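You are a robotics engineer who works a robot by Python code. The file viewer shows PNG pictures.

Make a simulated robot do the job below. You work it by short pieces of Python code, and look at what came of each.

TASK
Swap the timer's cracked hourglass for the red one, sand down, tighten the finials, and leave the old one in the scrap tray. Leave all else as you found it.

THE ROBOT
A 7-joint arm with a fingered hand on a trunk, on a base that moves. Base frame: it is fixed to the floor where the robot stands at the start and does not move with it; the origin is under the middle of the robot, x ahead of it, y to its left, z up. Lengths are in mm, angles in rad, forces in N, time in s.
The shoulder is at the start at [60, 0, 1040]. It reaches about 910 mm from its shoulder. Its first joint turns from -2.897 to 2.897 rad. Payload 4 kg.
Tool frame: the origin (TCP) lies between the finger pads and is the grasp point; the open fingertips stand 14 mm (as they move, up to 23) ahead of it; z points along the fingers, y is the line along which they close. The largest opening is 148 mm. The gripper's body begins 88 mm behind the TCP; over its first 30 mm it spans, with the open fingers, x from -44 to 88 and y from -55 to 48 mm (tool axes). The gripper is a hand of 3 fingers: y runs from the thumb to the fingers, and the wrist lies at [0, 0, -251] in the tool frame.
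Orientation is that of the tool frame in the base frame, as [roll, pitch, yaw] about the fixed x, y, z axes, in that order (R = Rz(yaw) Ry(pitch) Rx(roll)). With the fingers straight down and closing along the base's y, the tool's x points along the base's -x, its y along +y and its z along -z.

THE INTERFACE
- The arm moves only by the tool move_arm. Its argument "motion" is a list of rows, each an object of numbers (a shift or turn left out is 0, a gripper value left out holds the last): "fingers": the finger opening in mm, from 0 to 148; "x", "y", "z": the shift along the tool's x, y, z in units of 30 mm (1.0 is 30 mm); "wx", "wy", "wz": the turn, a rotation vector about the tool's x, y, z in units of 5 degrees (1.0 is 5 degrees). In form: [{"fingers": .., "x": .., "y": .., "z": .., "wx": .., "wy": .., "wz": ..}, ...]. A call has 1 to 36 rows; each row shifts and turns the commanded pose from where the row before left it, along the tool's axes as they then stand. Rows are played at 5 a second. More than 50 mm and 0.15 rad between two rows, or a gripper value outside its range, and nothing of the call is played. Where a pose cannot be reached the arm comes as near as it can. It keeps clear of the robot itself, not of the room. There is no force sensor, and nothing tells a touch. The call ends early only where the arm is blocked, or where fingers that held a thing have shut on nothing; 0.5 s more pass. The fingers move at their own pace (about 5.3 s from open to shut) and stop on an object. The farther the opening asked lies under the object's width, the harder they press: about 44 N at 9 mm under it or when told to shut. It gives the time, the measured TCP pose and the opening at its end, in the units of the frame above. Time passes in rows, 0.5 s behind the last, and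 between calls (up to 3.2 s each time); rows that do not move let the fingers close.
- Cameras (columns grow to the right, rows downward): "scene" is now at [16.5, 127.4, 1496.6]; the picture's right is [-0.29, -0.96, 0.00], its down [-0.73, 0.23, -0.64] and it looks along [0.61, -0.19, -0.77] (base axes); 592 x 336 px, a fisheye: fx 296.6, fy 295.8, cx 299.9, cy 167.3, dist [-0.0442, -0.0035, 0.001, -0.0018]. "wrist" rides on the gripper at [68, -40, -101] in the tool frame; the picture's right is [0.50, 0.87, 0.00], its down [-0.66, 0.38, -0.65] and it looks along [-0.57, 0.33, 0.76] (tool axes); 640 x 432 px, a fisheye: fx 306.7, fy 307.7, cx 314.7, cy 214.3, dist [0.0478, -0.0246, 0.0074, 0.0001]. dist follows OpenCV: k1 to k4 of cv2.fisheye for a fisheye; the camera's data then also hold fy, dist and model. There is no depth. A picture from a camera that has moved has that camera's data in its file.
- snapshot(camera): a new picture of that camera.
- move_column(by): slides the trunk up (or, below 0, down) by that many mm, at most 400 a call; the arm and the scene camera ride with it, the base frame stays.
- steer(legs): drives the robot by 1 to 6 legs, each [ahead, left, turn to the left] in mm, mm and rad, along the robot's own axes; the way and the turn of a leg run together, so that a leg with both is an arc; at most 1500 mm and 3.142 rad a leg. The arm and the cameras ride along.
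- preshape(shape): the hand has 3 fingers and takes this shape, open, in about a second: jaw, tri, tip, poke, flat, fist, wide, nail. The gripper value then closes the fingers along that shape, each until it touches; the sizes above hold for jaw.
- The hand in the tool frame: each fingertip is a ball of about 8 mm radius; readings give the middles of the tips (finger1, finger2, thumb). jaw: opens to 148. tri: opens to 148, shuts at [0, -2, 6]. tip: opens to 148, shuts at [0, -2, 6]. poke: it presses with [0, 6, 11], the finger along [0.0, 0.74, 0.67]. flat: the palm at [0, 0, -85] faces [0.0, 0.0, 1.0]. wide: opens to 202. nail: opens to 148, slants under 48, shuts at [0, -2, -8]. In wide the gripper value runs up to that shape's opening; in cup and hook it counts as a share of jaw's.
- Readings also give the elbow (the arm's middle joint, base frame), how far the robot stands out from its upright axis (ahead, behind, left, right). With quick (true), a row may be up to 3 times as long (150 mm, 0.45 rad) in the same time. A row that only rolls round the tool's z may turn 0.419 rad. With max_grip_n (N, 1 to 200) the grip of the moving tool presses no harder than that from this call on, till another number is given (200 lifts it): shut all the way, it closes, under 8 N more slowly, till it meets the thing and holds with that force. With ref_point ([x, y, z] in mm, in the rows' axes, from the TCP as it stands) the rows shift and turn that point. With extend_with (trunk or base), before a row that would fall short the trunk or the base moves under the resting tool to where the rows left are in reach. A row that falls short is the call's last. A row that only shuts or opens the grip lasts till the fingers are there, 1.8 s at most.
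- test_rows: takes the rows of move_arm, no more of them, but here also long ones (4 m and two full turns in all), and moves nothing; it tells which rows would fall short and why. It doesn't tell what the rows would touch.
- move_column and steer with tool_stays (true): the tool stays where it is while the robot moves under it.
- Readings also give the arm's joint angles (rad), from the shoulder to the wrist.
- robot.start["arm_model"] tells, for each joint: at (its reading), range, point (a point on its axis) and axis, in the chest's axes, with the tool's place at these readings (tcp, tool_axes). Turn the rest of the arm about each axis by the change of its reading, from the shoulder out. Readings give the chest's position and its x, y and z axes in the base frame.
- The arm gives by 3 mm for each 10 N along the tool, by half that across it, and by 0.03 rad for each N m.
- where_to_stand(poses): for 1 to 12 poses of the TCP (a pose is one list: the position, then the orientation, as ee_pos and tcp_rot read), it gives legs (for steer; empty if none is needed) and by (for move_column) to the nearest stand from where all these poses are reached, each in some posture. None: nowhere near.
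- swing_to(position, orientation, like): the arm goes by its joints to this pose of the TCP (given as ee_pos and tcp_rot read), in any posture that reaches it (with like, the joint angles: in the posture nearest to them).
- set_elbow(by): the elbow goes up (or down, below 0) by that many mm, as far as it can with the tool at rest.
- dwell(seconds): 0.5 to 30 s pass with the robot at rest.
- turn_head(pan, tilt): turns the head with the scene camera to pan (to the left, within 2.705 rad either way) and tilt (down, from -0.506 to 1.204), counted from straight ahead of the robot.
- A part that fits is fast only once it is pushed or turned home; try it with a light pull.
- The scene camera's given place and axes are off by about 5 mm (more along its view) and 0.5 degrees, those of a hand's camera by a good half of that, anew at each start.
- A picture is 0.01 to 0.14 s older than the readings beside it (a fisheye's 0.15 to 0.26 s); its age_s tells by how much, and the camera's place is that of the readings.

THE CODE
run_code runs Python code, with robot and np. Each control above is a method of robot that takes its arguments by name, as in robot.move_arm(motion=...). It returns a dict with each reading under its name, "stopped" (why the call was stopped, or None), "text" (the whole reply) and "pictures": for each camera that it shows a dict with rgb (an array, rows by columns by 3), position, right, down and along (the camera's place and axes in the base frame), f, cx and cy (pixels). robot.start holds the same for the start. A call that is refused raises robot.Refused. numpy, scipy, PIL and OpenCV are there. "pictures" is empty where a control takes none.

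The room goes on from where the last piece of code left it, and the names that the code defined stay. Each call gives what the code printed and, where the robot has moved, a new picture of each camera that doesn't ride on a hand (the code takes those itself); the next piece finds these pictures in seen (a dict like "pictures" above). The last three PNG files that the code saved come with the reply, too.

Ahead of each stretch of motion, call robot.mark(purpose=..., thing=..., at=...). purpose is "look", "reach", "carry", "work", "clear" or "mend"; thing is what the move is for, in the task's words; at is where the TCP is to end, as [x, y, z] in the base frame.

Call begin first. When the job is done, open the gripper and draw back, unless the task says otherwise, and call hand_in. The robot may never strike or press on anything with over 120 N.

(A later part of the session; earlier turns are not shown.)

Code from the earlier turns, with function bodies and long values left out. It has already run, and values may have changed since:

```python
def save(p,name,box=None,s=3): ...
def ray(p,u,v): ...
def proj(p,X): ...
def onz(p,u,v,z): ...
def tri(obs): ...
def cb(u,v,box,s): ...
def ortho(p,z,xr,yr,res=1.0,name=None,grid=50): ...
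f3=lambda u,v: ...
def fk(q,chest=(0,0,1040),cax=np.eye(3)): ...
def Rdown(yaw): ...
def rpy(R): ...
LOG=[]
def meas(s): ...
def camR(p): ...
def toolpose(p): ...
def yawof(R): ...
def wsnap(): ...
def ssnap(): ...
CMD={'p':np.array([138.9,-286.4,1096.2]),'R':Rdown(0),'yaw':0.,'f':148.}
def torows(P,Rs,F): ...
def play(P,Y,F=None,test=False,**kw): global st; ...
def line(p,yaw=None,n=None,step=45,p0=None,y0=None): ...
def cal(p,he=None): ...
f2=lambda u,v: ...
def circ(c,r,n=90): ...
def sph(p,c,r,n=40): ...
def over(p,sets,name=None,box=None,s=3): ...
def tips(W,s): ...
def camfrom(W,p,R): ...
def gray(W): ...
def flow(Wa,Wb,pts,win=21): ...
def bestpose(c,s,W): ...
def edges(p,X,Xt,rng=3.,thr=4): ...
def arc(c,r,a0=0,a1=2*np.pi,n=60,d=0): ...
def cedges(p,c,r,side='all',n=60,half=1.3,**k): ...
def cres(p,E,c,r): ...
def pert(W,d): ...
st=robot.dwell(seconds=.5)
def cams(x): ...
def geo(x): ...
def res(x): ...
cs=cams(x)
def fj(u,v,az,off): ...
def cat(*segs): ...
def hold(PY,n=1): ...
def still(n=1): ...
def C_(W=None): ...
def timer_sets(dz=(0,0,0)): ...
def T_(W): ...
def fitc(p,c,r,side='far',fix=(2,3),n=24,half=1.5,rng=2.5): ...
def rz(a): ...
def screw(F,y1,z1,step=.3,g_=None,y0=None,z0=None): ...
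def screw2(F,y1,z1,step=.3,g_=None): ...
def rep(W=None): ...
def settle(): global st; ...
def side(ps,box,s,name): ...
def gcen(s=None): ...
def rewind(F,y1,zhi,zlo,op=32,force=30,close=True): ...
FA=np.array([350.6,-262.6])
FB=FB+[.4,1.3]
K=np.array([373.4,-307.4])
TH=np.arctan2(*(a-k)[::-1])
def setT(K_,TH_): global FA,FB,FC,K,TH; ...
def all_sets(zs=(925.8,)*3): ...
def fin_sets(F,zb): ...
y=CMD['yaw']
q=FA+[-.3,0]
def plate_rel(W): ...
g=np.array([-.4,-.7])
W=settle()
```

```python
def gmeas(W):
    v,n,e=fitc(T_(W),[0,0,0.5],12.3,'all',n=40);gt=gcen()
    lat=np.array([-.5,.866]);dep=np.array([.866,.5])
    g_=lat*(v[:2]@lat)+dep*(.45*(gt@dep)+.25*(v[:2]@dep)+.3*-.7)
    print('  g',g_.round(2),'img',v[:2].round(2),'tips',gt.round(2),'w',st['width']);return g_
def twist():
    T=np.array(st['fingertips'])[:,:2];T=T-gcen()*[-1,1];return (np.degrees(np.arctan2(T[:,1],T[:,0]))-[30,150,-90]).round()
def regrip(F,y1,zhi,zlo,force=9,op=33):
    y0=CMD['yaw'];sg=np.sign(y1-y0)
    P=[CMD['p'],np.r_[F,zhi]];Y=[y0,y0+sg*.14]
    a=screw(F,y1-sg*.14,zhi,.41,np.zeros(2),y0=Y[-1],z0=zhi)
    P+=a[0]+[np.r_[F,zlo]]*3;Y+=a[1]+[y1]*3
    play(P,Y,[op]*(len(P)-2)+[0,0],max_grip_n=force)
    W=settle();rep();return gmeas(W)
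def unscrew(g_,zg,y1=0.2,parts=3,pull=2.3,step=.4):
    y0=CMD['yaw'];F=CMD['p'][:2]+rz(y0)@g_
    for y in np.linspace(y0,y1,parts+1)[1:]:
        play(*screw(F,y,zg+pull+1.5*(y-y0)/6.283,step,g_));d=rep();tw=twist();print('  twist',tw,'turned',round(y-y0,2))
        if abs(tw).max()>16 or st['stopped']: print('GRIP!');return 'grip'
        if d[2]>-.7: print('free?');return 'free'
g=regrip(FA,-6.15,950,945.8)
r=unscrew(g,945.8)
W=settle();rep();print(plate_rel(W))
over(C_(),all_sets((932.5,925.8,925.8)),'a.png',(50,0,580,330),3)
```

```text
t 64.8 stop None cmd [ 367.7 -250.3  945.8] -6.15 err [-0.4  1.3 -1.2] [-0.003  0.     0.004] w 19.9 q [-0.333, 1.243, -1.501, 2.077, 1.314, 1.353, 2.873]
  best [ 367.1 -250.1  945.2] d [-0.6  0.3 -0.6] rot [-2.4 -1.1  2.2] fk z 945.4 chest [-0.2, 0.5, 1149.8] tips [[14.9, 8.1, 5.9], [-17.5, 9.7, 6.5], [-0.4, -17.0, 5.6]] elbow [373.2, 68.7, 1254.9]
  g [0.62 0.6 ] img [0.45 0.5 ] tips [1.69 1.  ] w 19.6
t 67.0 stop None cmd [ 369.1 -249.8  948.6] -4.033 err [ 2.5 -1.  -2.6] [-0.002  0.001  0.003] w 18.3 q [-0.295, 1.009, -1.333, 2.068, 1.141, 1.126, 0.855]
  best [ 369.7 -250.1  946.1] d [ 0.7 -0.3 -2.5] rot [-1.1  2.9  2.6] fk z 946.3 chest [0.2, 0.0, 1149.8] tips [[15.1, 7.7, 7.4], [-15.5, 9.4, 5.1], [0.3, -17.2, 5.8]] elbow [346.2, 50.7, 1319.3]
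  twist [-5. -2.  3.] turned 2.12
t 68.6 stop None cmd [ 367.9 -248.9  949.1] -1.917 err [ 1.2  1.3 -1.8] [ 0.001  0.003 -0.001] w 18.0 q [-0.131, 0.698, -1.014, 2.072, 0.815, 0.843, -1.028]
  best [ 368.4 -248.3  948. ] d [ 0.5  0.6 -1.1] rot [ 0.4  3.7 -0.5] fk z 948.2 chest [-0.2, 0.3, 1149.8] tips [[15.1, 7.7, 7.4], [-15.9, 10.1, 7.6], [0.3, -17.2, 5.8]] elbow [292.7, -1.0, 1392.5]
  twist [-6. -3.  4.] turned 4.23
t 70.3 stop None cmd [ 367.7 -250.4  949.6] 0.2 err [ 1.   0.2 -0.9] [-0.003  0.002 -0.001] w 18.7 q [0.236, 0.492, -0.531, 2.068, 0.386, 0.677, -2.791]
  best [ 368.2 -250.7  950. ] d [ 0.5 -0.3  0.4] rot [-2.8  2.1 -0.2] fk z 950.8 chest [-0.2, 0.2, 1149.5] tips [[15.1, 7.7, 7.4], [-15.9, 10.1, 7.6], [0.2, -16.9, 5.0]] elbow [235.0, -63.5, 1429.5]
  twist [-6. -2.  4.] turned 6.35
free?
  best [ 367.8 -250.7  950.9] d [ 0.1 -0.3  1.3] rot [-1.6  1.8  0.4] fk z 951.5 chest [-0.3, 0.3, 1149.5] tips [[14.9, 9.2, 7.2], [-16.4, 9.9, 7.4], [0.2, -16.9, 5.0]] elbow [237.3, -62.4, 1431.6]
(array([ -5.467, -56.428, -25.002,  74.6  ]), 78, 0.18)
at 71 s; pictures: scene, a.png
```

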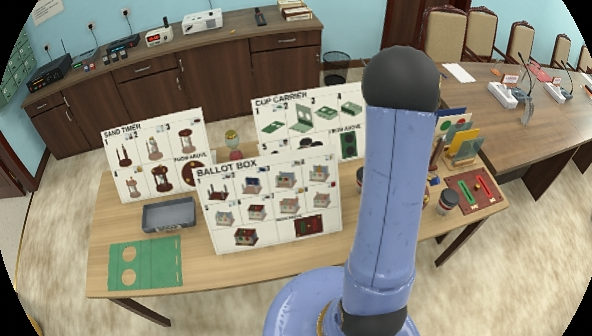

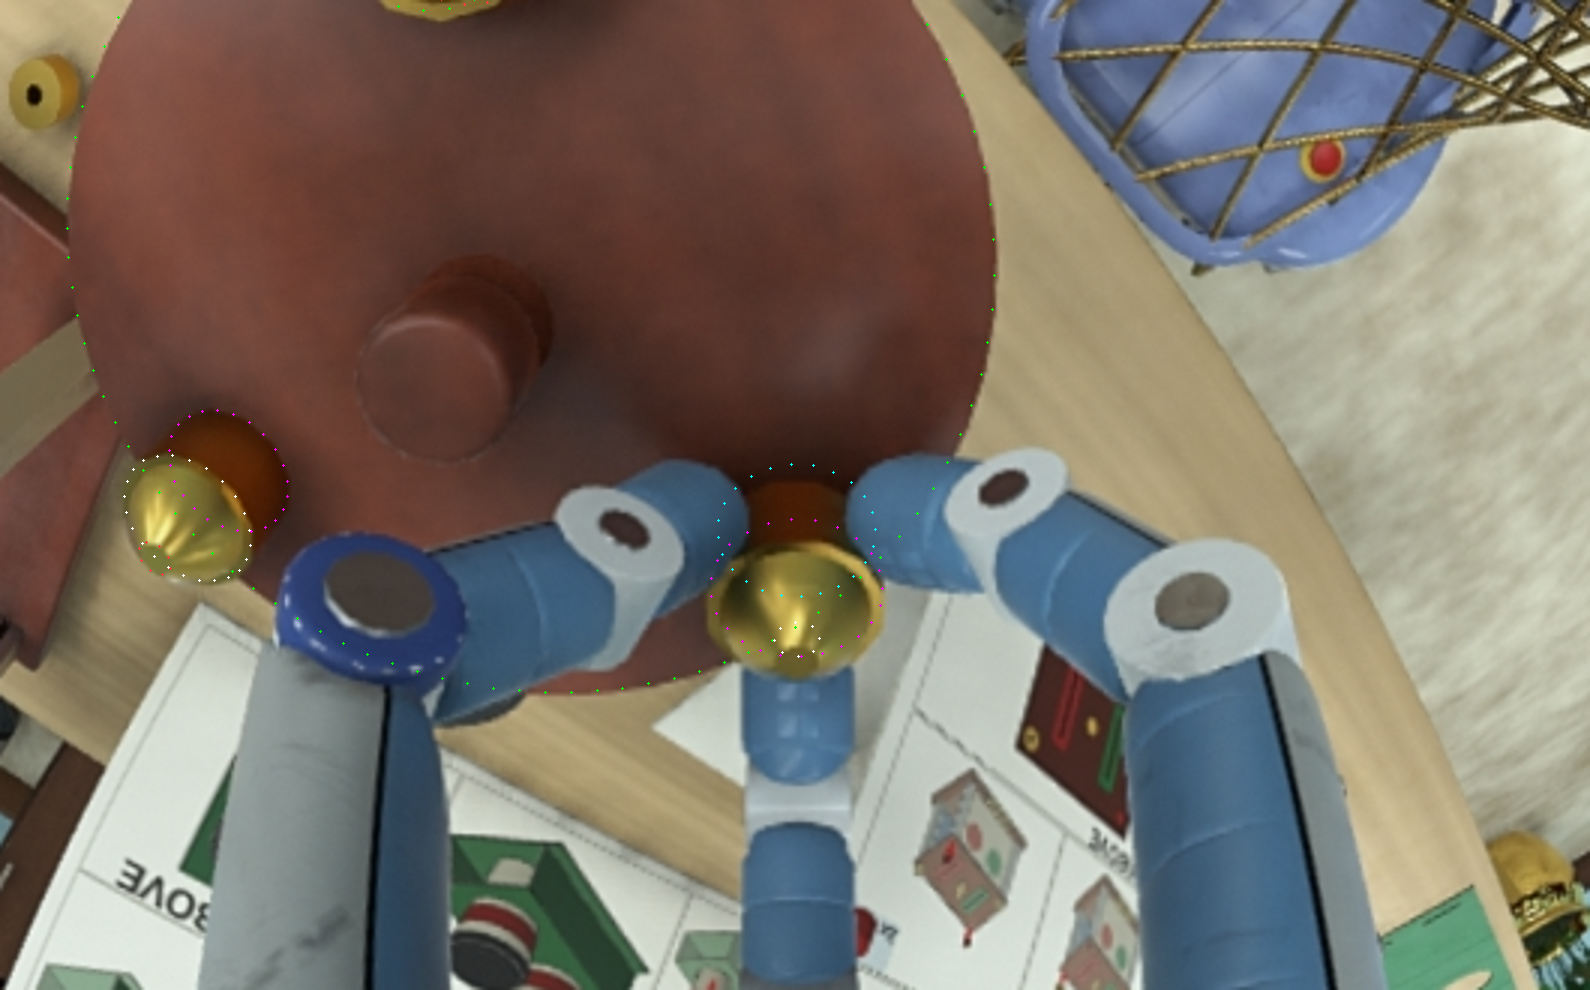

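```python
from scipy.interpolate import PchipInterpolator
def path(wps,yaw=None,v=42,acc=16,dy=.147,yr=(0,1),vend=6,v0=8):
    Q=np.array([CMD['p']]+[np.array(w_,float) for w_ in wps]);s=np.r_[0,np.cumsum(np.linalg.norm(np.diff(Q,axis=0),axis=1))]
    D=PchipInterpolator(s,Q)(np.linspace(0,s[-1],600));L=np.r_[0,np.cumsum(np.linalg.norm(np.diff(D,axis=0),axis=1))]
    y0=CMD['yaw'];yaw=y0 if yaw is None else yaw
    for n in range(1,80):
        i=np.arange(n);sp=np.minimum(v,np.minimum(v0+acc*i,vend+acc*(n-1-i)))
        wy=((i+.5)/n>=yr[0])&((i+.5)/n<=yr[1])
        if sp.sum()>=L[-1] and wy.sum()*dy>=abs(yaw-y0) and wy.sum(): break
    t=np.cumsum(sp)/sp.sum()*L[-1]
    return [np.array([np.interp(a,L,D[:,k]) for k in range(3)]) for a in t],list(y0+(yaw-y0)*np.cumsum(wy)/wy.sum())
PARK={'A':np.array([355.,85]),'B':np.array([351.,30]),'C':np.array([347.,-25])}
robot.mark(purpose='carry',thing='first finial',at=[*PARK['A'],758])
p=CMD['p']
PY=path([[p[0],p[1],970],[360,-190,972],[352,-60,920],[*PARK['A'],795]],-0.6,yr=(.2,1))
play(*PY,test=True)
play(*PY);W=settle();rep();WP1=W
save(W,'a.png',s=2.5)
```

```text
every row is in reach
fingertips at the last pose, as now bent (base frame): [[348.0, 101.0, 788.0], [375.0, 84.0, 788.0], [346.0, 71.0, 790.0]]
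t 73.9 stop None cmd [355.  85. 795.] -0.6 err [-1.3  2.2  0.7] [ 0.002  0.004 -0.004] w 19.1 q [-0.361, 0.766, -0.08, 2.342, 0.984, 0.07, -1.646]
  best [354.8  87.2 795. ] d [-0.2  2.2  0. ] rot [ 2.8  2.6 -3.2] fk z 795.3 chest [-0.2, 0.4, 1149.9] tips [[14.3, 8.3, 5.8], [-16.5, 10.3, 6.8], [0.2, -16.9, 5.0]] elbow [306.5, 87.5, 1367.2]
at 74 s; pictures: scene, a.png
```

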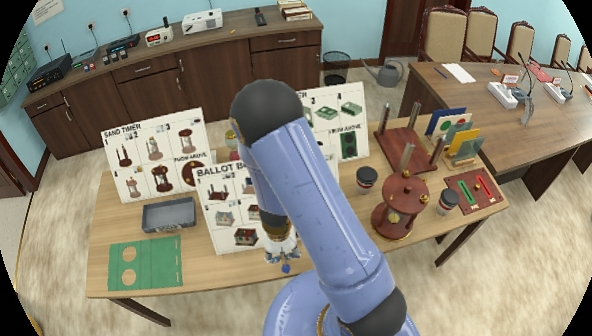

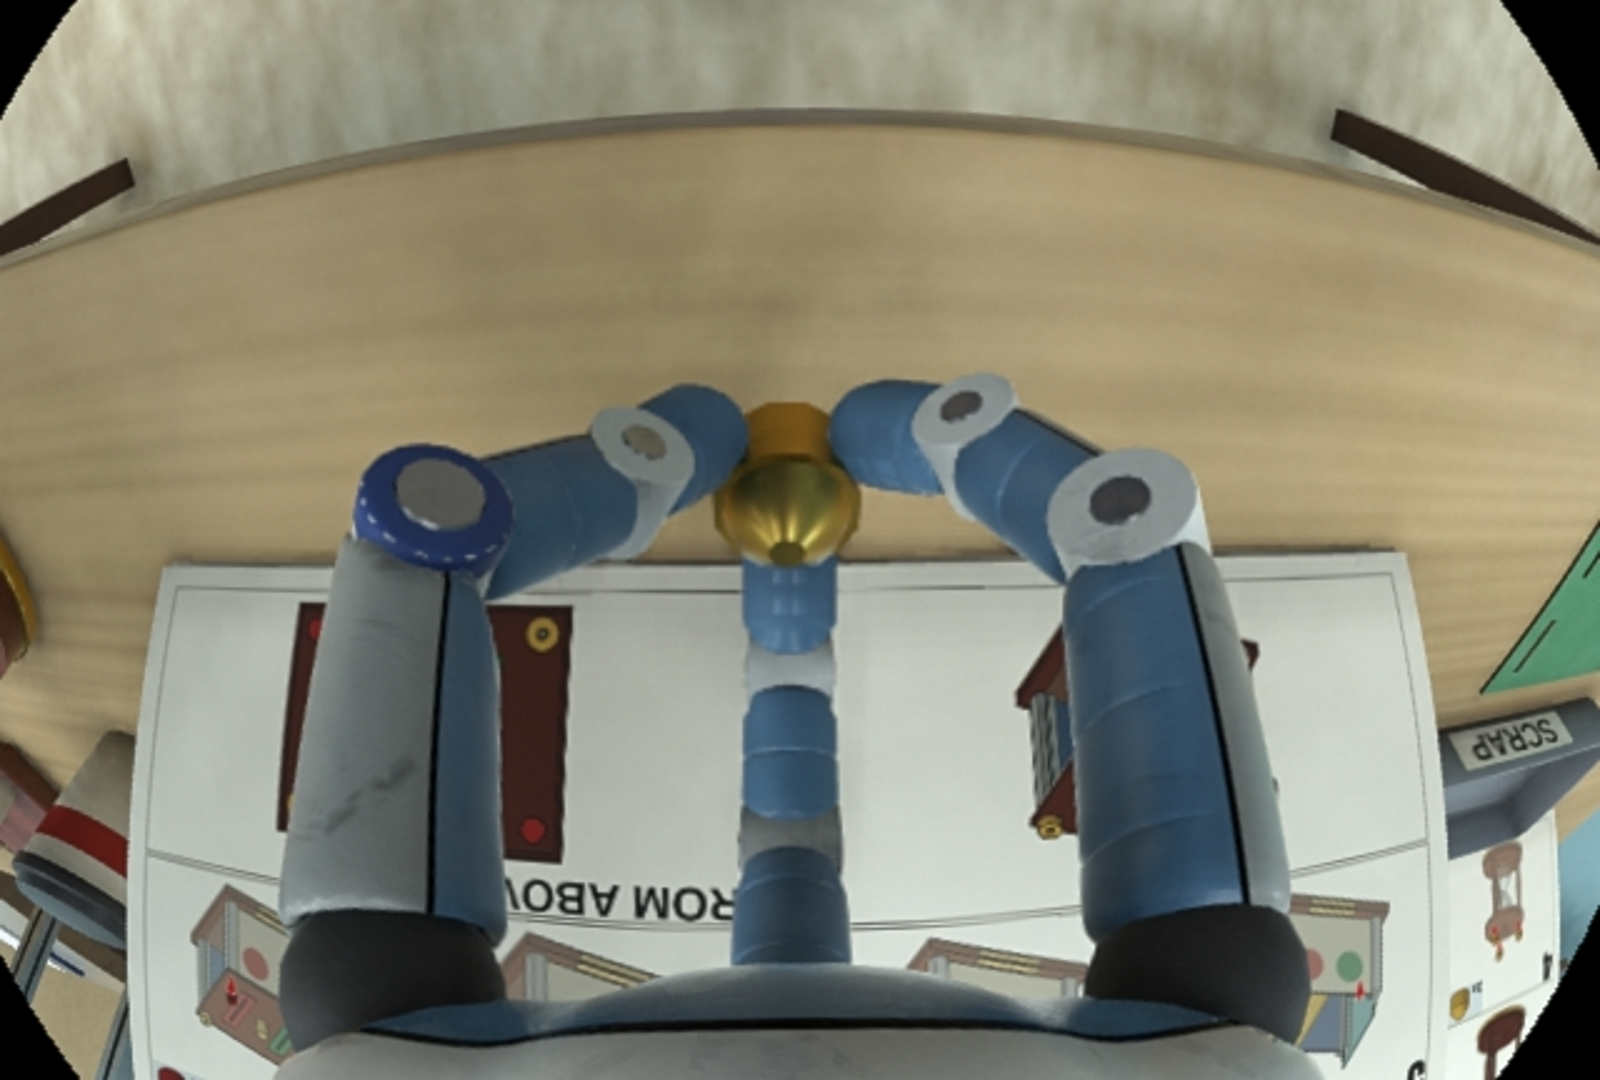

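```python
Cw=C_();f25=lambda u,v:cb(u,v,(0,0),2.5)
Wl=LOG[-3][2]
print(tri([(Cw,*f25(163,567)),(cs[0],*f2(634,427)),(C_(Wl),*cb(962,543,(50,0),3))][:2]))
print(tri([(Cw,*f25(1405,553)),(cs[0],*f2(896,559))]))
Wm=[l for l in LOG if l[1]['stopped']][0];i=[id(l) for l in LOG].index(id(Wm));Cm=C_(LOG[i+1][2])
print(tri([(Cw,*f25(163,567)),(Cm,*cb(985,528,(50,0),3))]),tri([(Cw,*f25(1405,553)),(Cm,*cb(1381,876,(50,0),3))]),tri([(Cw,*f25(1481,692)),(Cm,*cb(1366,968,(50,0),3))]))
for z in (740,743,746): print(z,onz(Cw,*f25(800,124),z),onz(Cw,*f25(300,178),z),onz(Cw,*f25(1300,166),z),onz(Cw,*f25(700,561),z),onz(Cw,*f25(163,567),z),onz(Cw,*f25(1405,553),z))
print(gmeas(W))
Tw=T_(W);over(Tw,fin_sets([.3,.2],-14.3),'a.png',(260,140,370,250),8)
```

```text
(array([ 401.143, -128.658,  744.898]), [0.2, 0.2])
(array([428.836, 287.723, 741.71 ]), [2.8, 2.8])
(array([ 402.044, -130.583,  743.472]), [0.1, 0.1]) (array([431.181, 291.901, 741.295]), [0.6, 0.6]) (array([483.312, 347.63 , 770.764]), [0.2, 0.2])
740 [303.66   93.952 740.   ] [296.282 -16.146 740.   ] [309.771 205.859 740.   ] [415.582  58.497 740.   ] [ 404.986 -135.694  740.   ] [433.246 294.423 740.   ]
743 [303.121  93.937 743.   ] [295.885 -14.047 743.   ] [309.115 203.695 743.   ] [412.894  59.162 743.   ] [ 402.502 -131.299  743.   ] [430.22  290.559 743.   ]
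746 [302.582  93.922 746.   ] [295.488 -11.949 746.   ] [308.459 201.532 746.   ] [410.206  59.828 746.   ] [ 400.018 -126.905  746.   ] [427.193 286.695 746.   ]
  g [0.79 0.53] img [1.2  0.76] tips [1.66 0.69] w 19.1
[0.787 0.526]
at 74 s; pictures: a.png
```

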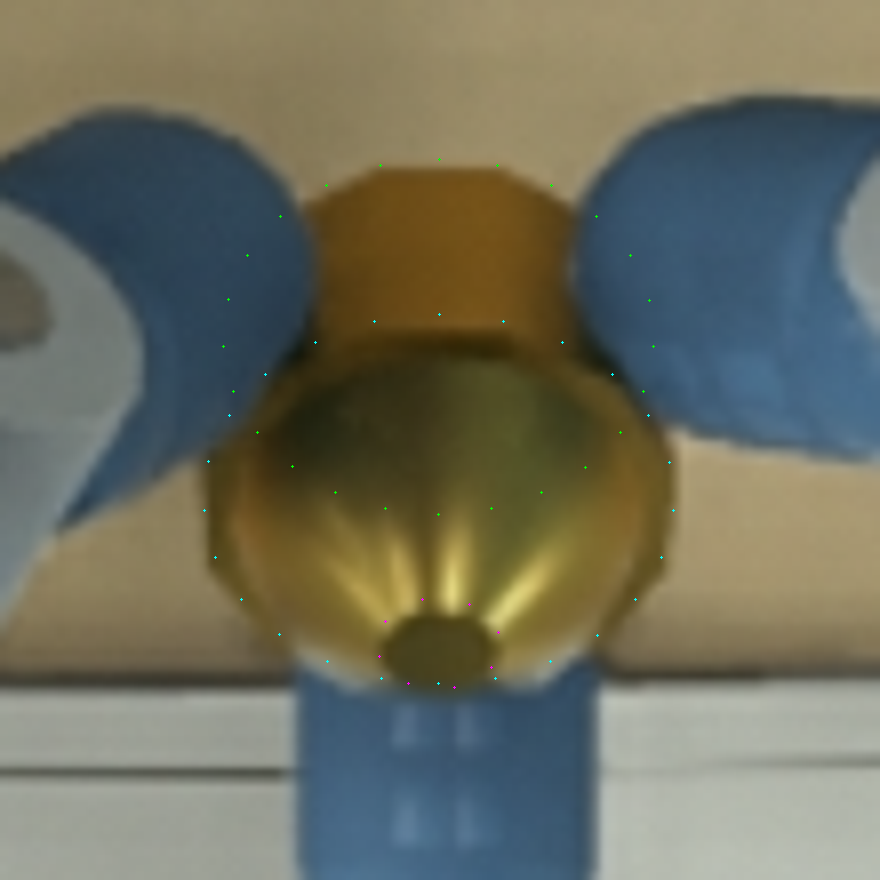

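```python
q=PARK['A'];y=CMD['yaw']
play([[*q,z] for z in (780,766,759,756,754)],[y]*5);W=settle();d=rep()
over(T_(W),fin_sets([.3,.2],-14.3),'a.png',(220,100,410,280),5)
```

```text
t 75.6 stop None cmd [355.  85. 754.] -0.6 err [0.6 0.8 0.3] [ 0.001  0.002 -0.004] w 19.4 q [-0.194, 0.902, 0.086, 2.288, 0.944, -0.08, -1.663]
  best [355.4  85.2 755.1] d [0.4 0.2 1.1] rot [ 2.1  0.7 -2.8] fk z 755.7 chest [-0.4, 0.3, 1149.9] tips [[14.3, 8.3, 5.8], [-16.0, 8.9, 5.7], [0.2, -16.9, 5.0]] elbow [342.2, 58.8, 1329.0]
at 76 s; pictures: scene, a.png
```

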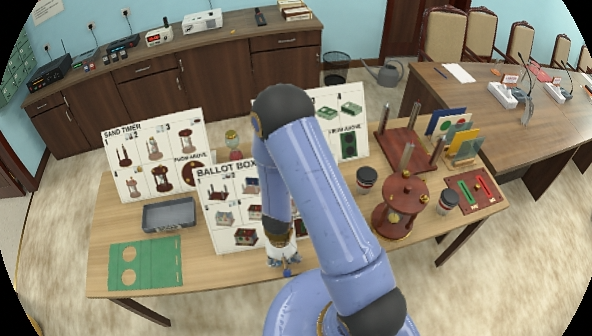

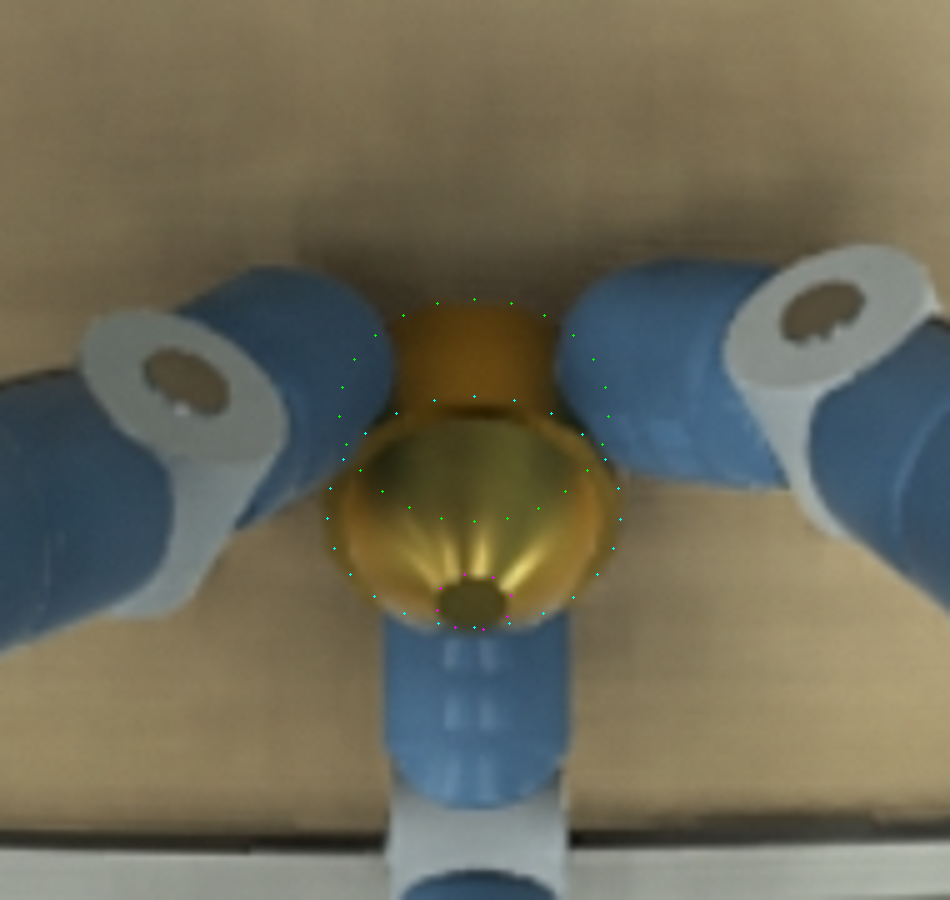

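```python
ZT=741.
robot.mark(purpose='clear',thing='first finial',at=[*q,800])
play([[*q,754.6],[*q,754.6],[*q,765],[*q,795]],[y]*4,34)
Wrel=wsnap()
robot.mark(purpose='reach',thing='second finial',at=[*FB,942])
PY=path([[352,40,880],[345,-120,985],[335,-260,992],[*FB,978]],-5.78,dy=.40)
print(len(PY[0]));play(*PY,34,quick=True);W=settle();rep()
print(fitc(C_(W),[*K,925.8],74.6,'far',n=120,fix=(3,),half=2.0,rng=5),fitc(C_(W),[*FB,940.8],12.3,'all',n=40))
over(C_(),all_sets((0,925.8,925.8))+[circ([*FA,925.8],4,12)],'a.png',(150,0,600,330),3.5)
save(ssnap(),'b.png',(230,130,470,290),6)
```

```text
t 78.4 stop None cmd [355.  85. 795.] -0.6 err [ 0.3 -0.4  0.5] [ 0.004  0.003 -0.003] w 33.8 q [-0.363, 0.764, -0.091, 2.346, 1.068, 0.075, -1.737]
16
t 82.1 stop None cmd [ 325.9 -341.1  978. ] -5.78 err [1.5 0.1 0.3] [ 0.004 -0.002 -0.005] w 33.8 q [-0.038, 1.155, -1.489, 1.913, 1.201, 1.368, 2.396]
  best [ 326.  -341.6  978.7] d [ 0.1 -0.5  0.7] rot [ 3.5 -2.2 -2.3] fk z 979.1 chest [-0.2, 0.3, 1149.7] tips [[22.4, 13.0, 6.6], [-20.6, 12.1, 5.8], [0.8, -24.5, 5.8]] elbow [371.1, -25.1, 1283.5]
(array([ 372.89 , -307.583,  925.445,   74.6  ]), 99, 0.15) (array([ 325.373, -340.954,  940.8  ,   12.3  ]), 35, 0.44)
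at 83 s; pictures: scene, a.png, b.png
```

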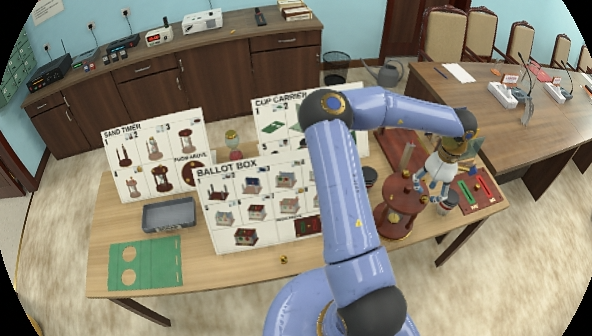

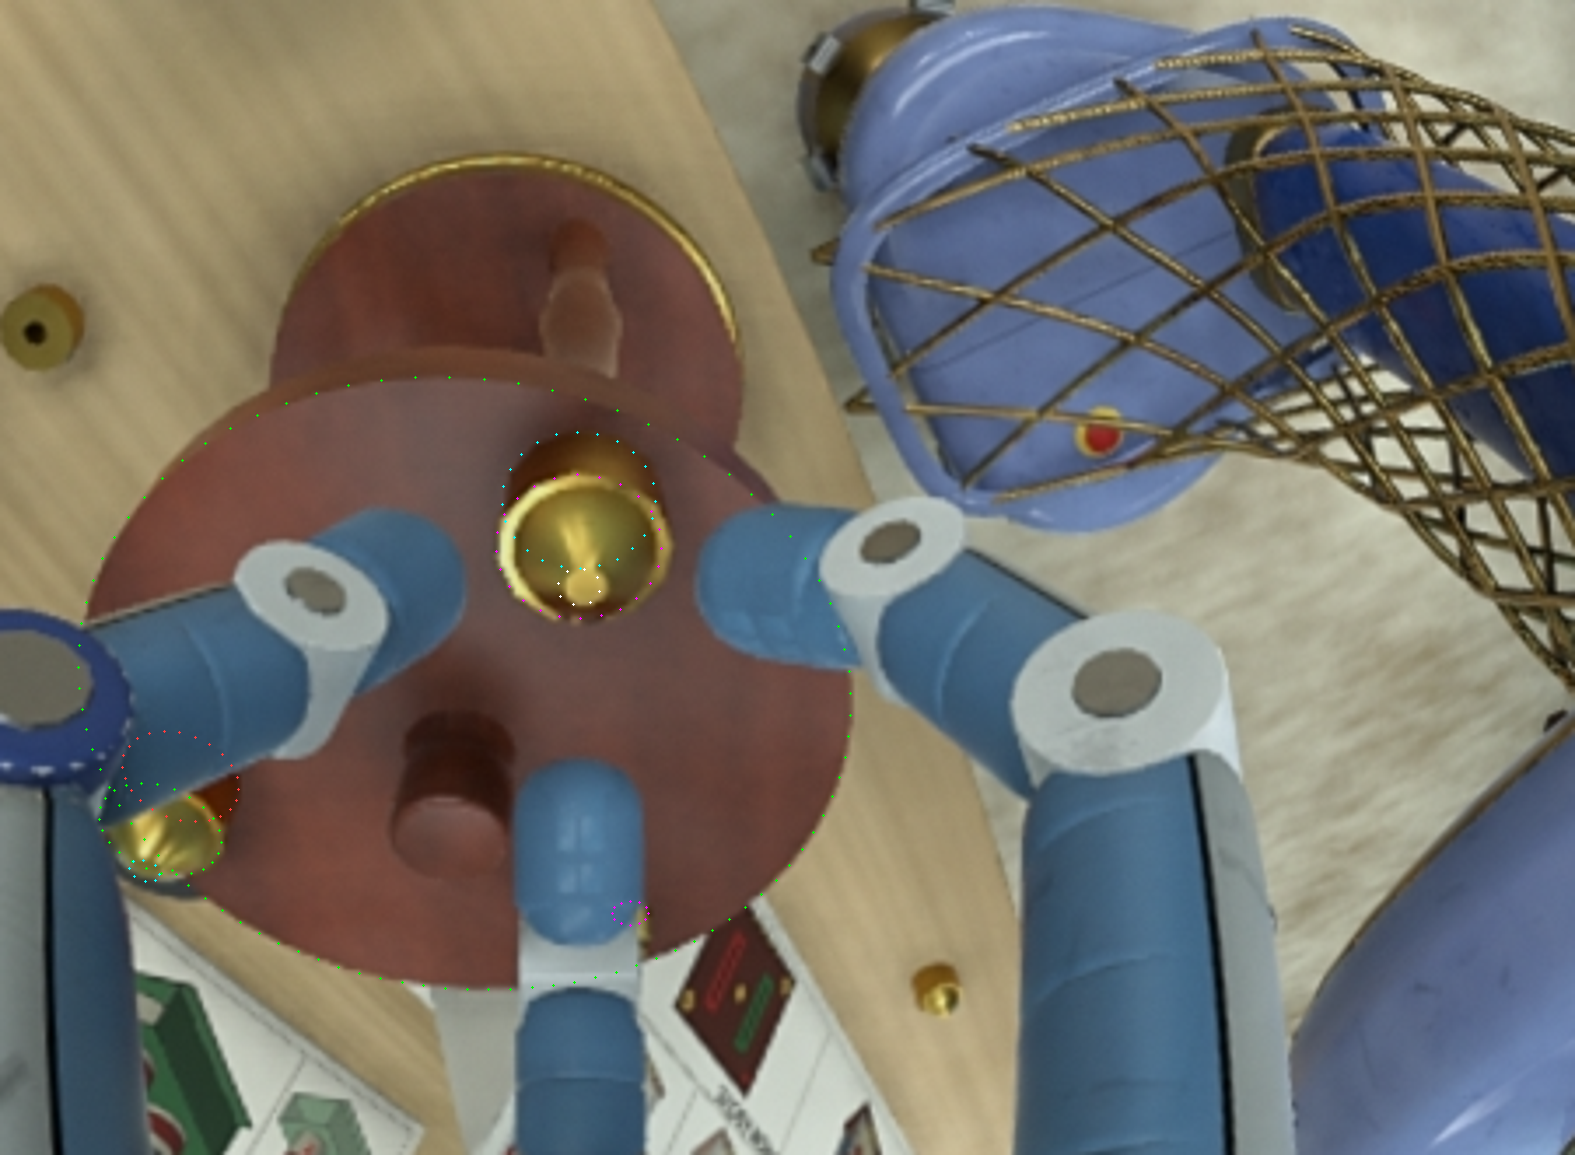

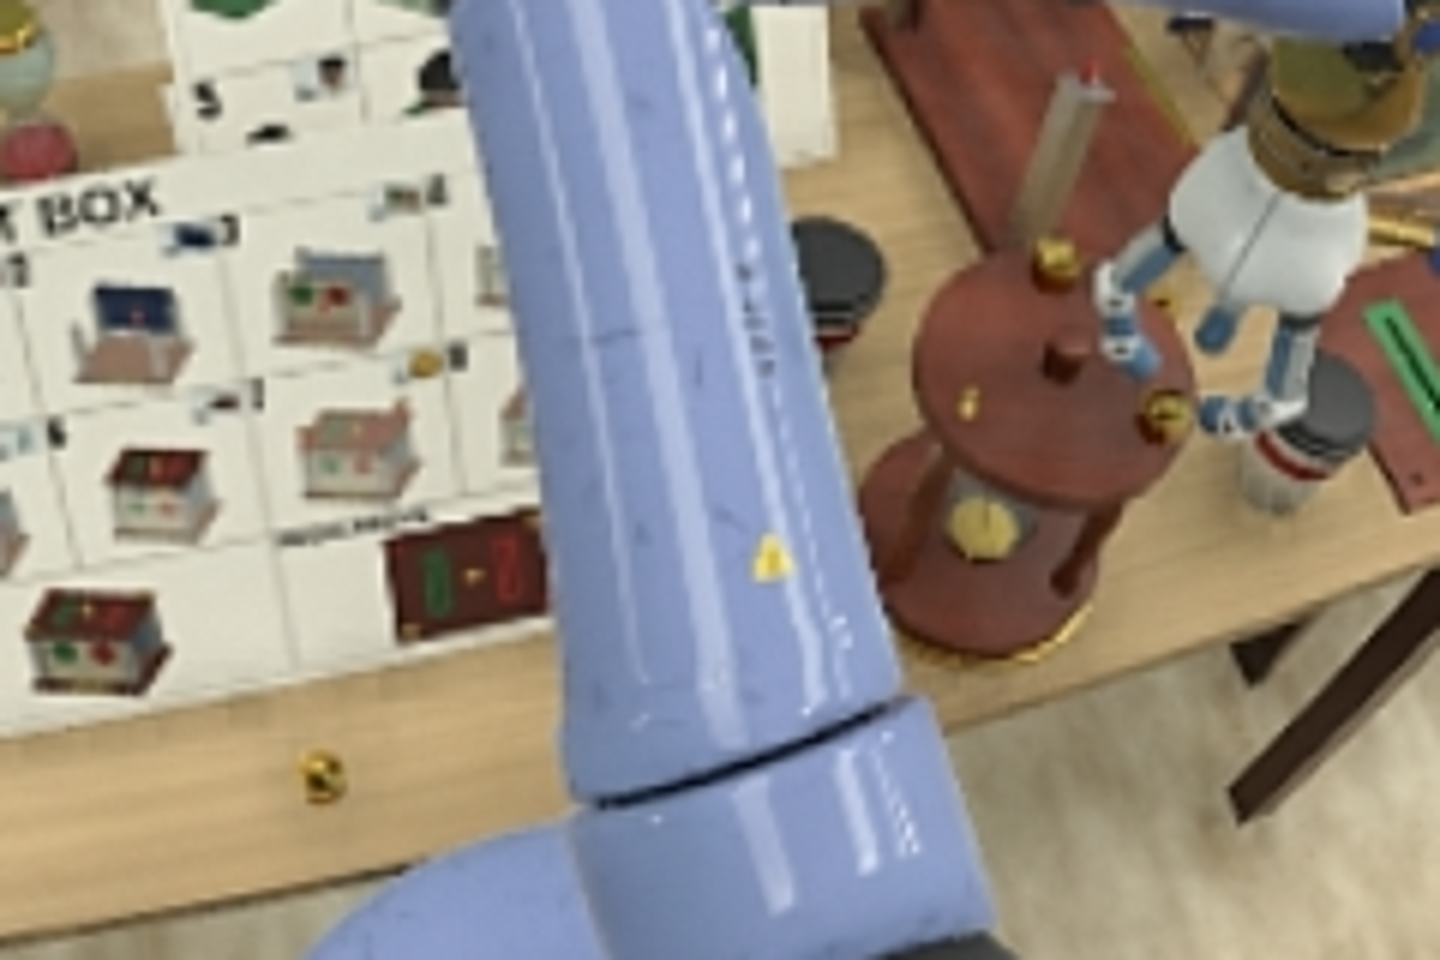

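```python
FBc=np.array([325.6,-340.8])
def grip_down(q,z,force,op=34):
    y=CMD['yaw'];z0=CMD['p'][2]
    play([[*q,z+(z0-z)*.45],[*q,z+3],[*q,z],[*q,z],[*q,z]],[y]*5,[op,op,op,0,0],max_grip_n=force)
    W=settle();rep();return gmeas(W)
g=grip_down(FBc,940.6,12);WB0=LOG[-1][2];print(plate_rel(WB0))
def stroke(g_,y1,dz0=0,parts=2,step=.4):
    y0=CMD['yaw'];z0=CMD['p'][2];F=CMD['p'][:2]+rz(y0)@g_
    for y in np.linspace(y0,y1,parts+1)[1:]:
        play(*screw(F,y,z0+dz0+1.5*(y-y0)/6.283,step,g_));d=rep();tw=twist();print('  twist',tw,'turned',round(y-y0,2))
        if abs(tw).max()>14 or st['stopped']: print('GRIP!');return False
    return True
robot.mark(purpose='work',thing='second finial (unscrew)',at=[*FBc,950])
if np.linalg.norm(g)<2.5:
    ok=stroke(g,0.65)
W=settle();print(plate_rel(W),fitc(C_(W),[*K,925.8],74.6,'far',n=120,fix=(3,),half=2.0,rng=5));gmeas(W)
over(C_(WB0),all_sets((0,925.8,925.8))+[circ([*FA,925.8],4,12)],'a.png',(150,0,600,330),3)
over(C_(),all_sets((0,927.3,925.8))+[circ([*FA,925.8],4,12)],'b.png',(150,0,600,330),3)
```

```text
t 84.9 stop None cmd [ 325.6 -340.8  940.6] -5.78 err [ 2.4 -0.   0.1] [-0.002  0.001 -0.002] w 23.4 q [-0.026, 1.196, -1.412, 1.937, 1.265, 1.299, 2.374]
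  best [ 326.6 -340.6  941. ] d [1.  0.2 0.4] rot [-0.2  1.3 -2.8] fk z 941.1 chest [-0.2, 0.4, 1149.7] tips [[16.2, 9.2, 5.4], [-14.1, 8.1, 4.7], [0.2, -17.1, 5.4]] elbow [377.1, -27.9, 1269.0]
  g [-0.57 -0.65] img [-0.32 -0.5 ] tips [-1.36  0.21] w 23.4
(array([ 56.31 ,   6.602, -15.394,  74.6  ]), 80, 0.13)
t 87.9 stop None cmd [ 325.3 -342.5  941.4] -2.565 err [ 0.8  1.5 -0.1] [0.003 0.002 0.004] w 23.1 q [0.15, 0.812, -1.016, 1.932, 0.88, 0.929, -0.627]
  best [ 325.4 -341.8  941.5] d [0.1 0.7 0.1] rot [3.  1.5 4.5] fk z 941.4 chest [-0.5, 0.2, 1150.8] tips [[16.5, 8.2, 5.6], [-14.7, 7.2, 5.4], [0.2, -18.2, 5.0]] elbow [311.5, -69.0, 1368.7]
  twist [-0.  4. -3.] turned 3.22
t 90.1 stop None cmd [ 325.5 -340.8  942.1] 0.65 err [ 0.9  0.9 -0.4] [-0.004  0.002  0.005] w 23.9 q [1.021, 0.532, 0.141, 1.939, -0.119, 0.677, -3.032]
  best [ 326.3 -340.3  942.1] d [ 0.8  0.5 -0. ] rot [-3.4  1.7  4.5] fk z 942.2 chest [-0.0, 0.4, 1150.3] tips [[15.4, 8.7, 4.5], [-15.5, 7.5, 5.7], [-0.5, -16.7, 5.3]] elbow [167.9, -168.1, 1425.1]
  twist [-2.  6. -2.] turned 6.43
(array([ 56.8  ,  -2.094, -16.565,  74.6  ]), 75, 0.12) (array([ 373.18 , -307.379,  925.194,   74.6  ]), 73, 0.14)
  g [-0.07 -0.59] img [-0.34 -0.75] tips [-0.24  0.51] w 23.9
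at 91 s; pictures: scene, a.png, b.png
```

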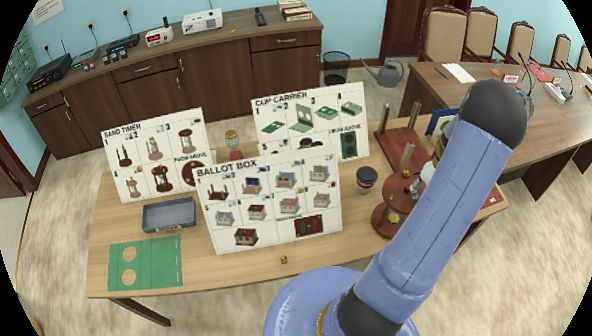

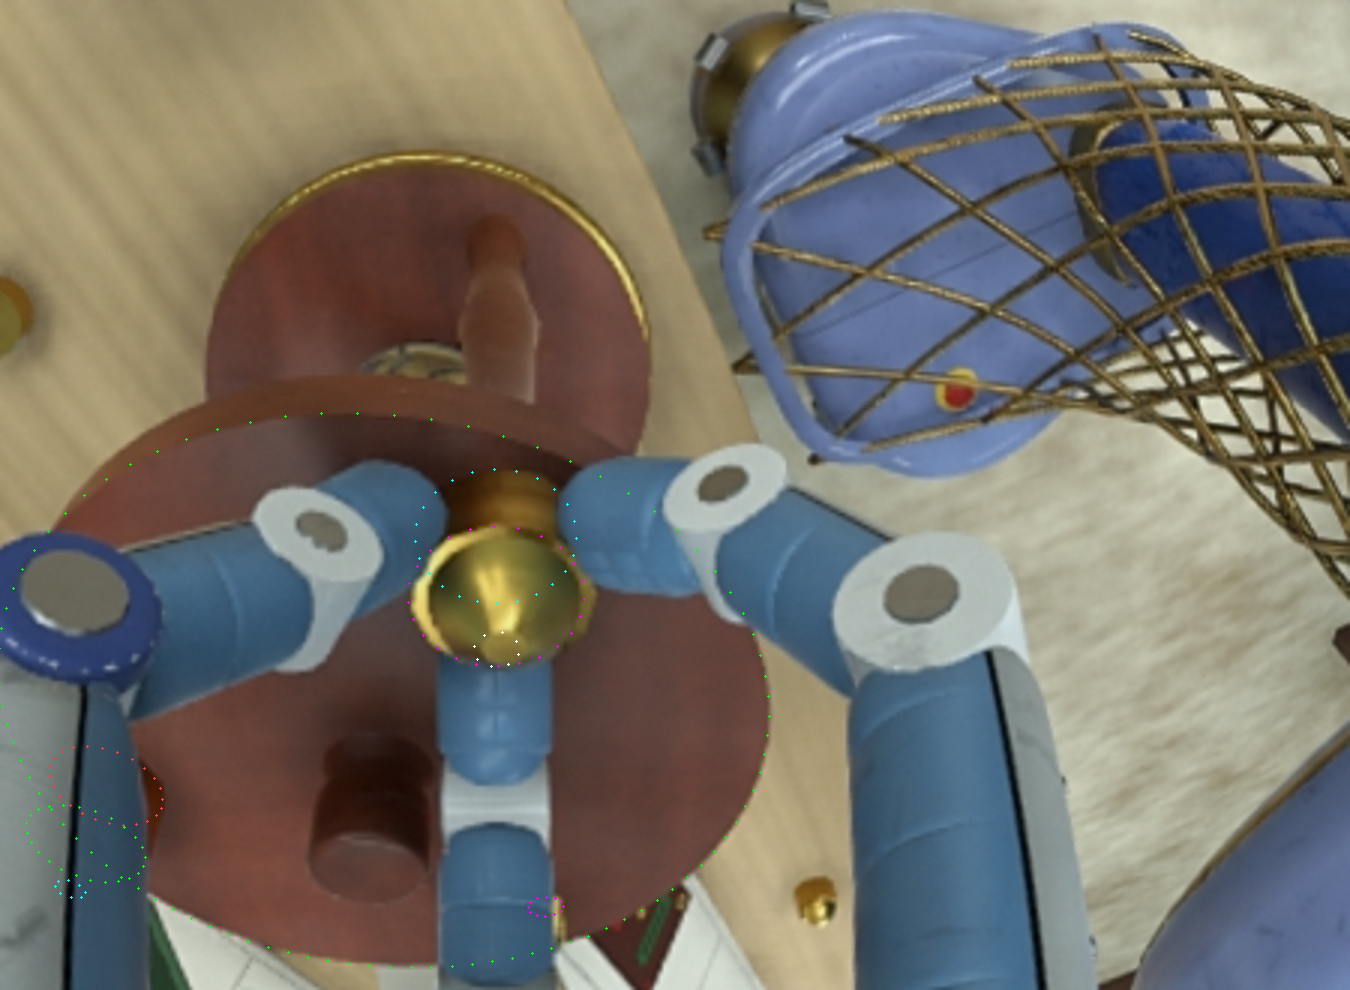

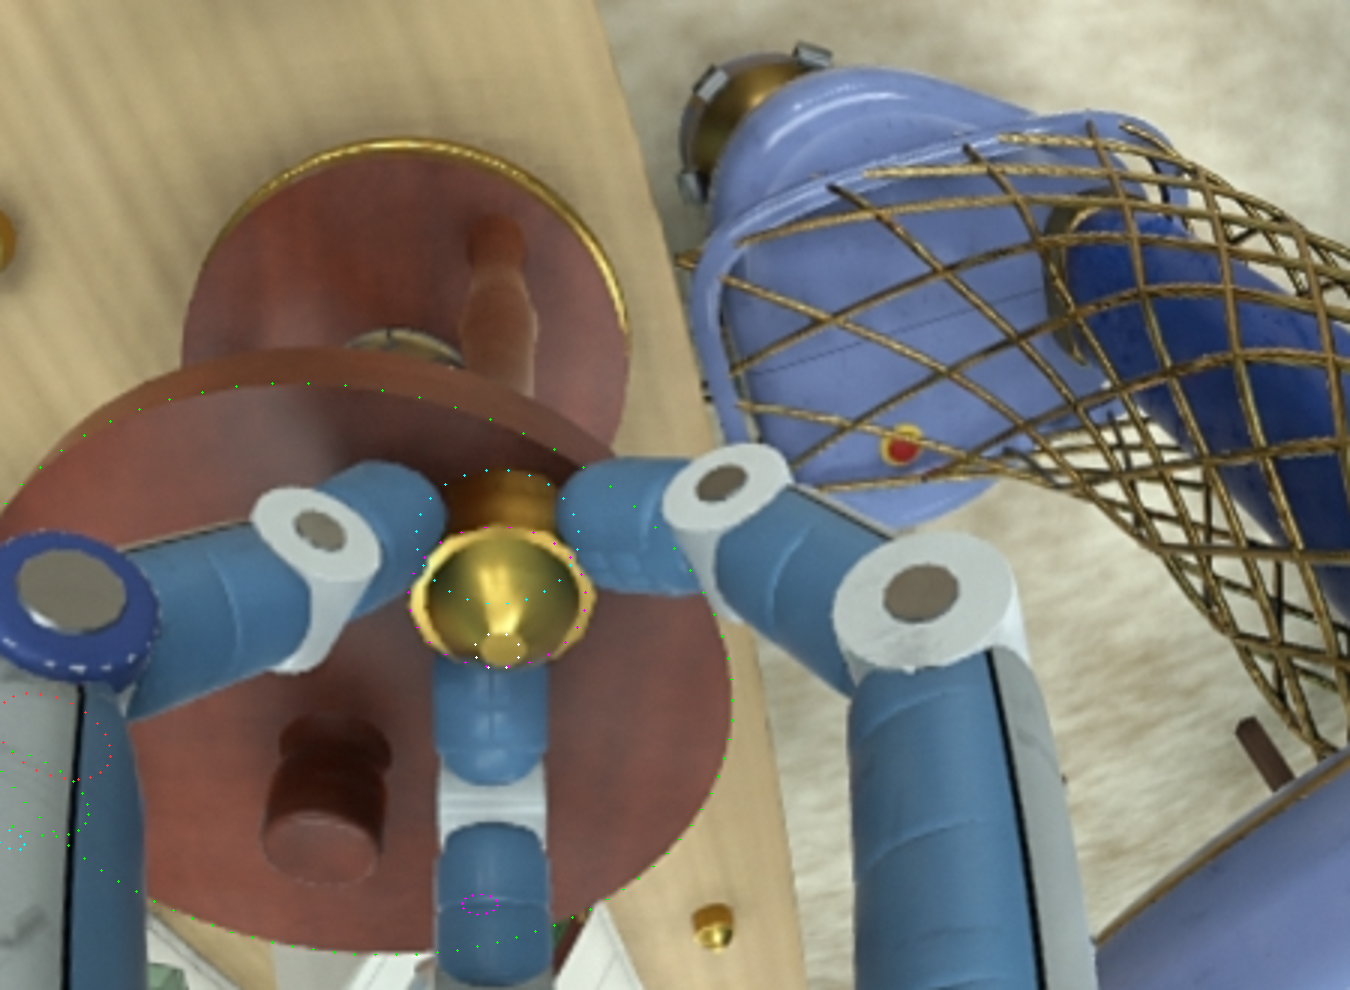

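```python
def check_timer(W):
    v=fitc(C_(W),[*K,925.8],74.6,'far',n=120,fix=(3,),half=2.0,rng=5);print('  plate',v);return np.linalg.norm(v[0][:2]-K)<1.8 and v[2]<.35
ok=True
for i in (1,2,3):
    z=940.6+1.5*i
    g=regrip(FBc,-5.85,max(948.5,z+4),z,9)
    if np.linalg.norm(g)>2.5 or not check_timer(LOG[-1][2]): ok=False;break
    if i<3: ok=stroke(g,0.55,parts=1)
    else: ok=stroke(g,-1.5,dz0=1.0,parts=1) and stroke(g,.55,dz0=1.6,parts=1)
    if not ok: break
W=settle();rep();print(ok,plate_rel(W));gmeas(W)
over(C_(),all_sets((0,932,925.8)),'a.png',(150,0,600,330),3)
```

```text
t 96.8 stop None cmd [ 325.6 -340.8  942.1] -5.85 err [ 1.2 -0.9 -1.3] [-0.003  0.002  0.003] w 21.5 q [0.045, 0.963, -1.206, 1.936, 1.059, 1.072, 2.543]
  best [ 325.9 -341.2  941.9] d [ 0.3 -0.4 -0.2] rot [-1.6  1.8  3.7] fk z 942.3 chest [-0.1, -0.2, 1147.8] tips [[15.7, 9.4, 4.9], [-15.9, 9.3, 4.8], [0.5, -16.6, 5.5]] elbow [341.0, -49.0, 1330.2]
  g [0.15 0.06] img [0.28 0.13] tips [0.07 1.18] w 21.5
  plate (array([ 372.609, -307.24 ,  925.744,   74.6  ]), 78, 0.14)
t 101.0 stop None cmd [ 325.6 -340.8  943.6] 0.55 err [ 2.   0.3 -0.8] [-0.002  0.007  0.006] w 21.2 q [1.096, 0.541, 0.237, 1.932, -0.199, 0.695, -2.864]
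  best [ 326.6 -340.7  943. ] d [ 1.   0.1 -0.6] rot [-1.   7.   5.5] fk z 943.2 chest [-0.0, -0.2, 1148.2] tips [[17.0, 8.1, 5.5], [-15.0, 9.4, 5.7], [0.7, -18.4, 6.0]] elbow [160.0, -179.9, 1419.2]
  twist [-3. -1.  0.] turned 6.4
t 107.0 stop None cmd [ 325.6 -340.8  943.6] -5.85 err [ 1.5 -0.1 -0.9] [-0.     0.002  0.002] w 19.8 q [0.061, 0.925, -1.171, 1.936, 1.019, 1.042, 2.571]
  best [ 325.6 -340.4  943.4] d [-0.   0.4 -0.2] rot [1.2 1.7 0.3] fk z 943.6 chest [-1.0, -0.6, 1149.1] tips [[16.2, 10.4, 5.9], [-14.9, 8.1, 5.0], [0.2, -19.2, 6.5]] elbow [336.6, -49.4, 1343.7]
  g [-1.03 -0.62] img [-1.01 -0.61] tips [-1.39 -0.72] w 19.7
  plate (array([ 372.523, -307.661,  925.039,   74.6  ]), 82, 0.15)
t 111.2 stop None cmd [ 325.5 -340.7  945.1] 0.55 err [ 0.8 -0.3  1.1] [0.001 0.007 0.002] w 20.1 q [1.108, 0.538, 0.25, 1.93, -0.204, 0.702, -2.859]
  best [ 325.9 -340.9  945.6] d [ 0.5 -0.2  0.5] rot [0.9 6.3 2.8] fk z 945.5 chest [-0.9, -0.5, 1148.5] tips [[14.9, 10.7, 6.4], [-14.9, 8.1, 5.0], [0.2, -17.7, 5.5]] elbow [155.0, -176.3, 1423.3]
  twist [ 7.  3. -2.] turned 6.4
t 117.2 stop None cmd [ 325.6 -340.8  945.1] -5.85 err [ 0.1  1.4 -0.4] [0.001 0.    0.003] w 19.7 q [0.066, 0.913, -1.162, 1.936, 1.009, 1.037, 2.574]
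  best [ 325.4 -339.9  944.9] d [-0.2  0.9 -0.2] rot [2.9 0.1 3.1] fk z 944.9 chest [-1.0, -0.6, 1148.7] tips [[16.3, 9.2, 6.0], [-14.9, 9.1, 6.4], [-0.6, -19.7, 6.2]] elbow [330.9, -50.6, 1346.3]
  g [-0.93 -0.6 ] img [-1.23 -0.77] tips [-0.73 -1.09] w 19.1
  plate (array([ 372.361, -306.871,  925.327,   74.6  ]), 81, 0.14)
t 120.4 stop None cmd [ 325.7 -342.6  947.1] -1.5 err [ 2.3  0.9 -0.9] [0.002 0.001 0.007] w 18.4 q [0.744, 0.529, -0.204, 1.929, 0.159, 0.7, -1.119]
  best [ 326.7 -341.6  947. ] d [ 1.   1.  -0.1] rot [1.2 1.  5.6] fk z 947.7 chest [0.8, -0.7, 1149.5] tips [[16.2, 8.8, 6.4], [-14.8, 8.1, 6.1], [0.2, -18.0, 6.3]] elbow [202.9, -143.7, 1420.2]
  twist [ 1.  2. -2.] turned 4.35
t 122.0 stop None cmd [ 325.5 -340.7  949.2] 0.55 err [1.  0.9 0.3] [-0.003  0.003  0.007] w 18.8 q [1.152, 0.529, 0.304, 1.936, -0.241, 0.71, -2.831]
  best [ 325.8 -340.3  950.1] d [0.3 0.4 0.8] rot [-3.6  2.8  6.6] fk z 950.5 chest [0.6, -0.8, 1149.6] tips [[16.2, 8.8, 6.4], [-15.0, 8.1, 4.8], [0.2, -18.0, 6.3]] elbow [153.4, -176.9, 1422.9]
  twist [ 0.  2. -2.] turned 2.05
  best [ 325.8 -340.4  949.1] d [ 0.3  0.3 -0.1] rot [-2.   3.1  1.1] fk z 949.6 chest [0.6, -0.9, 1149.5] tips [[16.2, 8.8, 6.4], [-14.8, 7.6, 6.3], [-0.1, -18.3, 5.6]] elbow [154.5, -176.9, 1421.1]
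True (array([ 56.535,   2.663, -23.133,  74.6  ]), 79, 0.14)
  g [-0.7  -0.35] img [-0.2  -0.05] tips [-1.04 -0.53] w 18.5
at 122 s; pictures: scene, a.png
```

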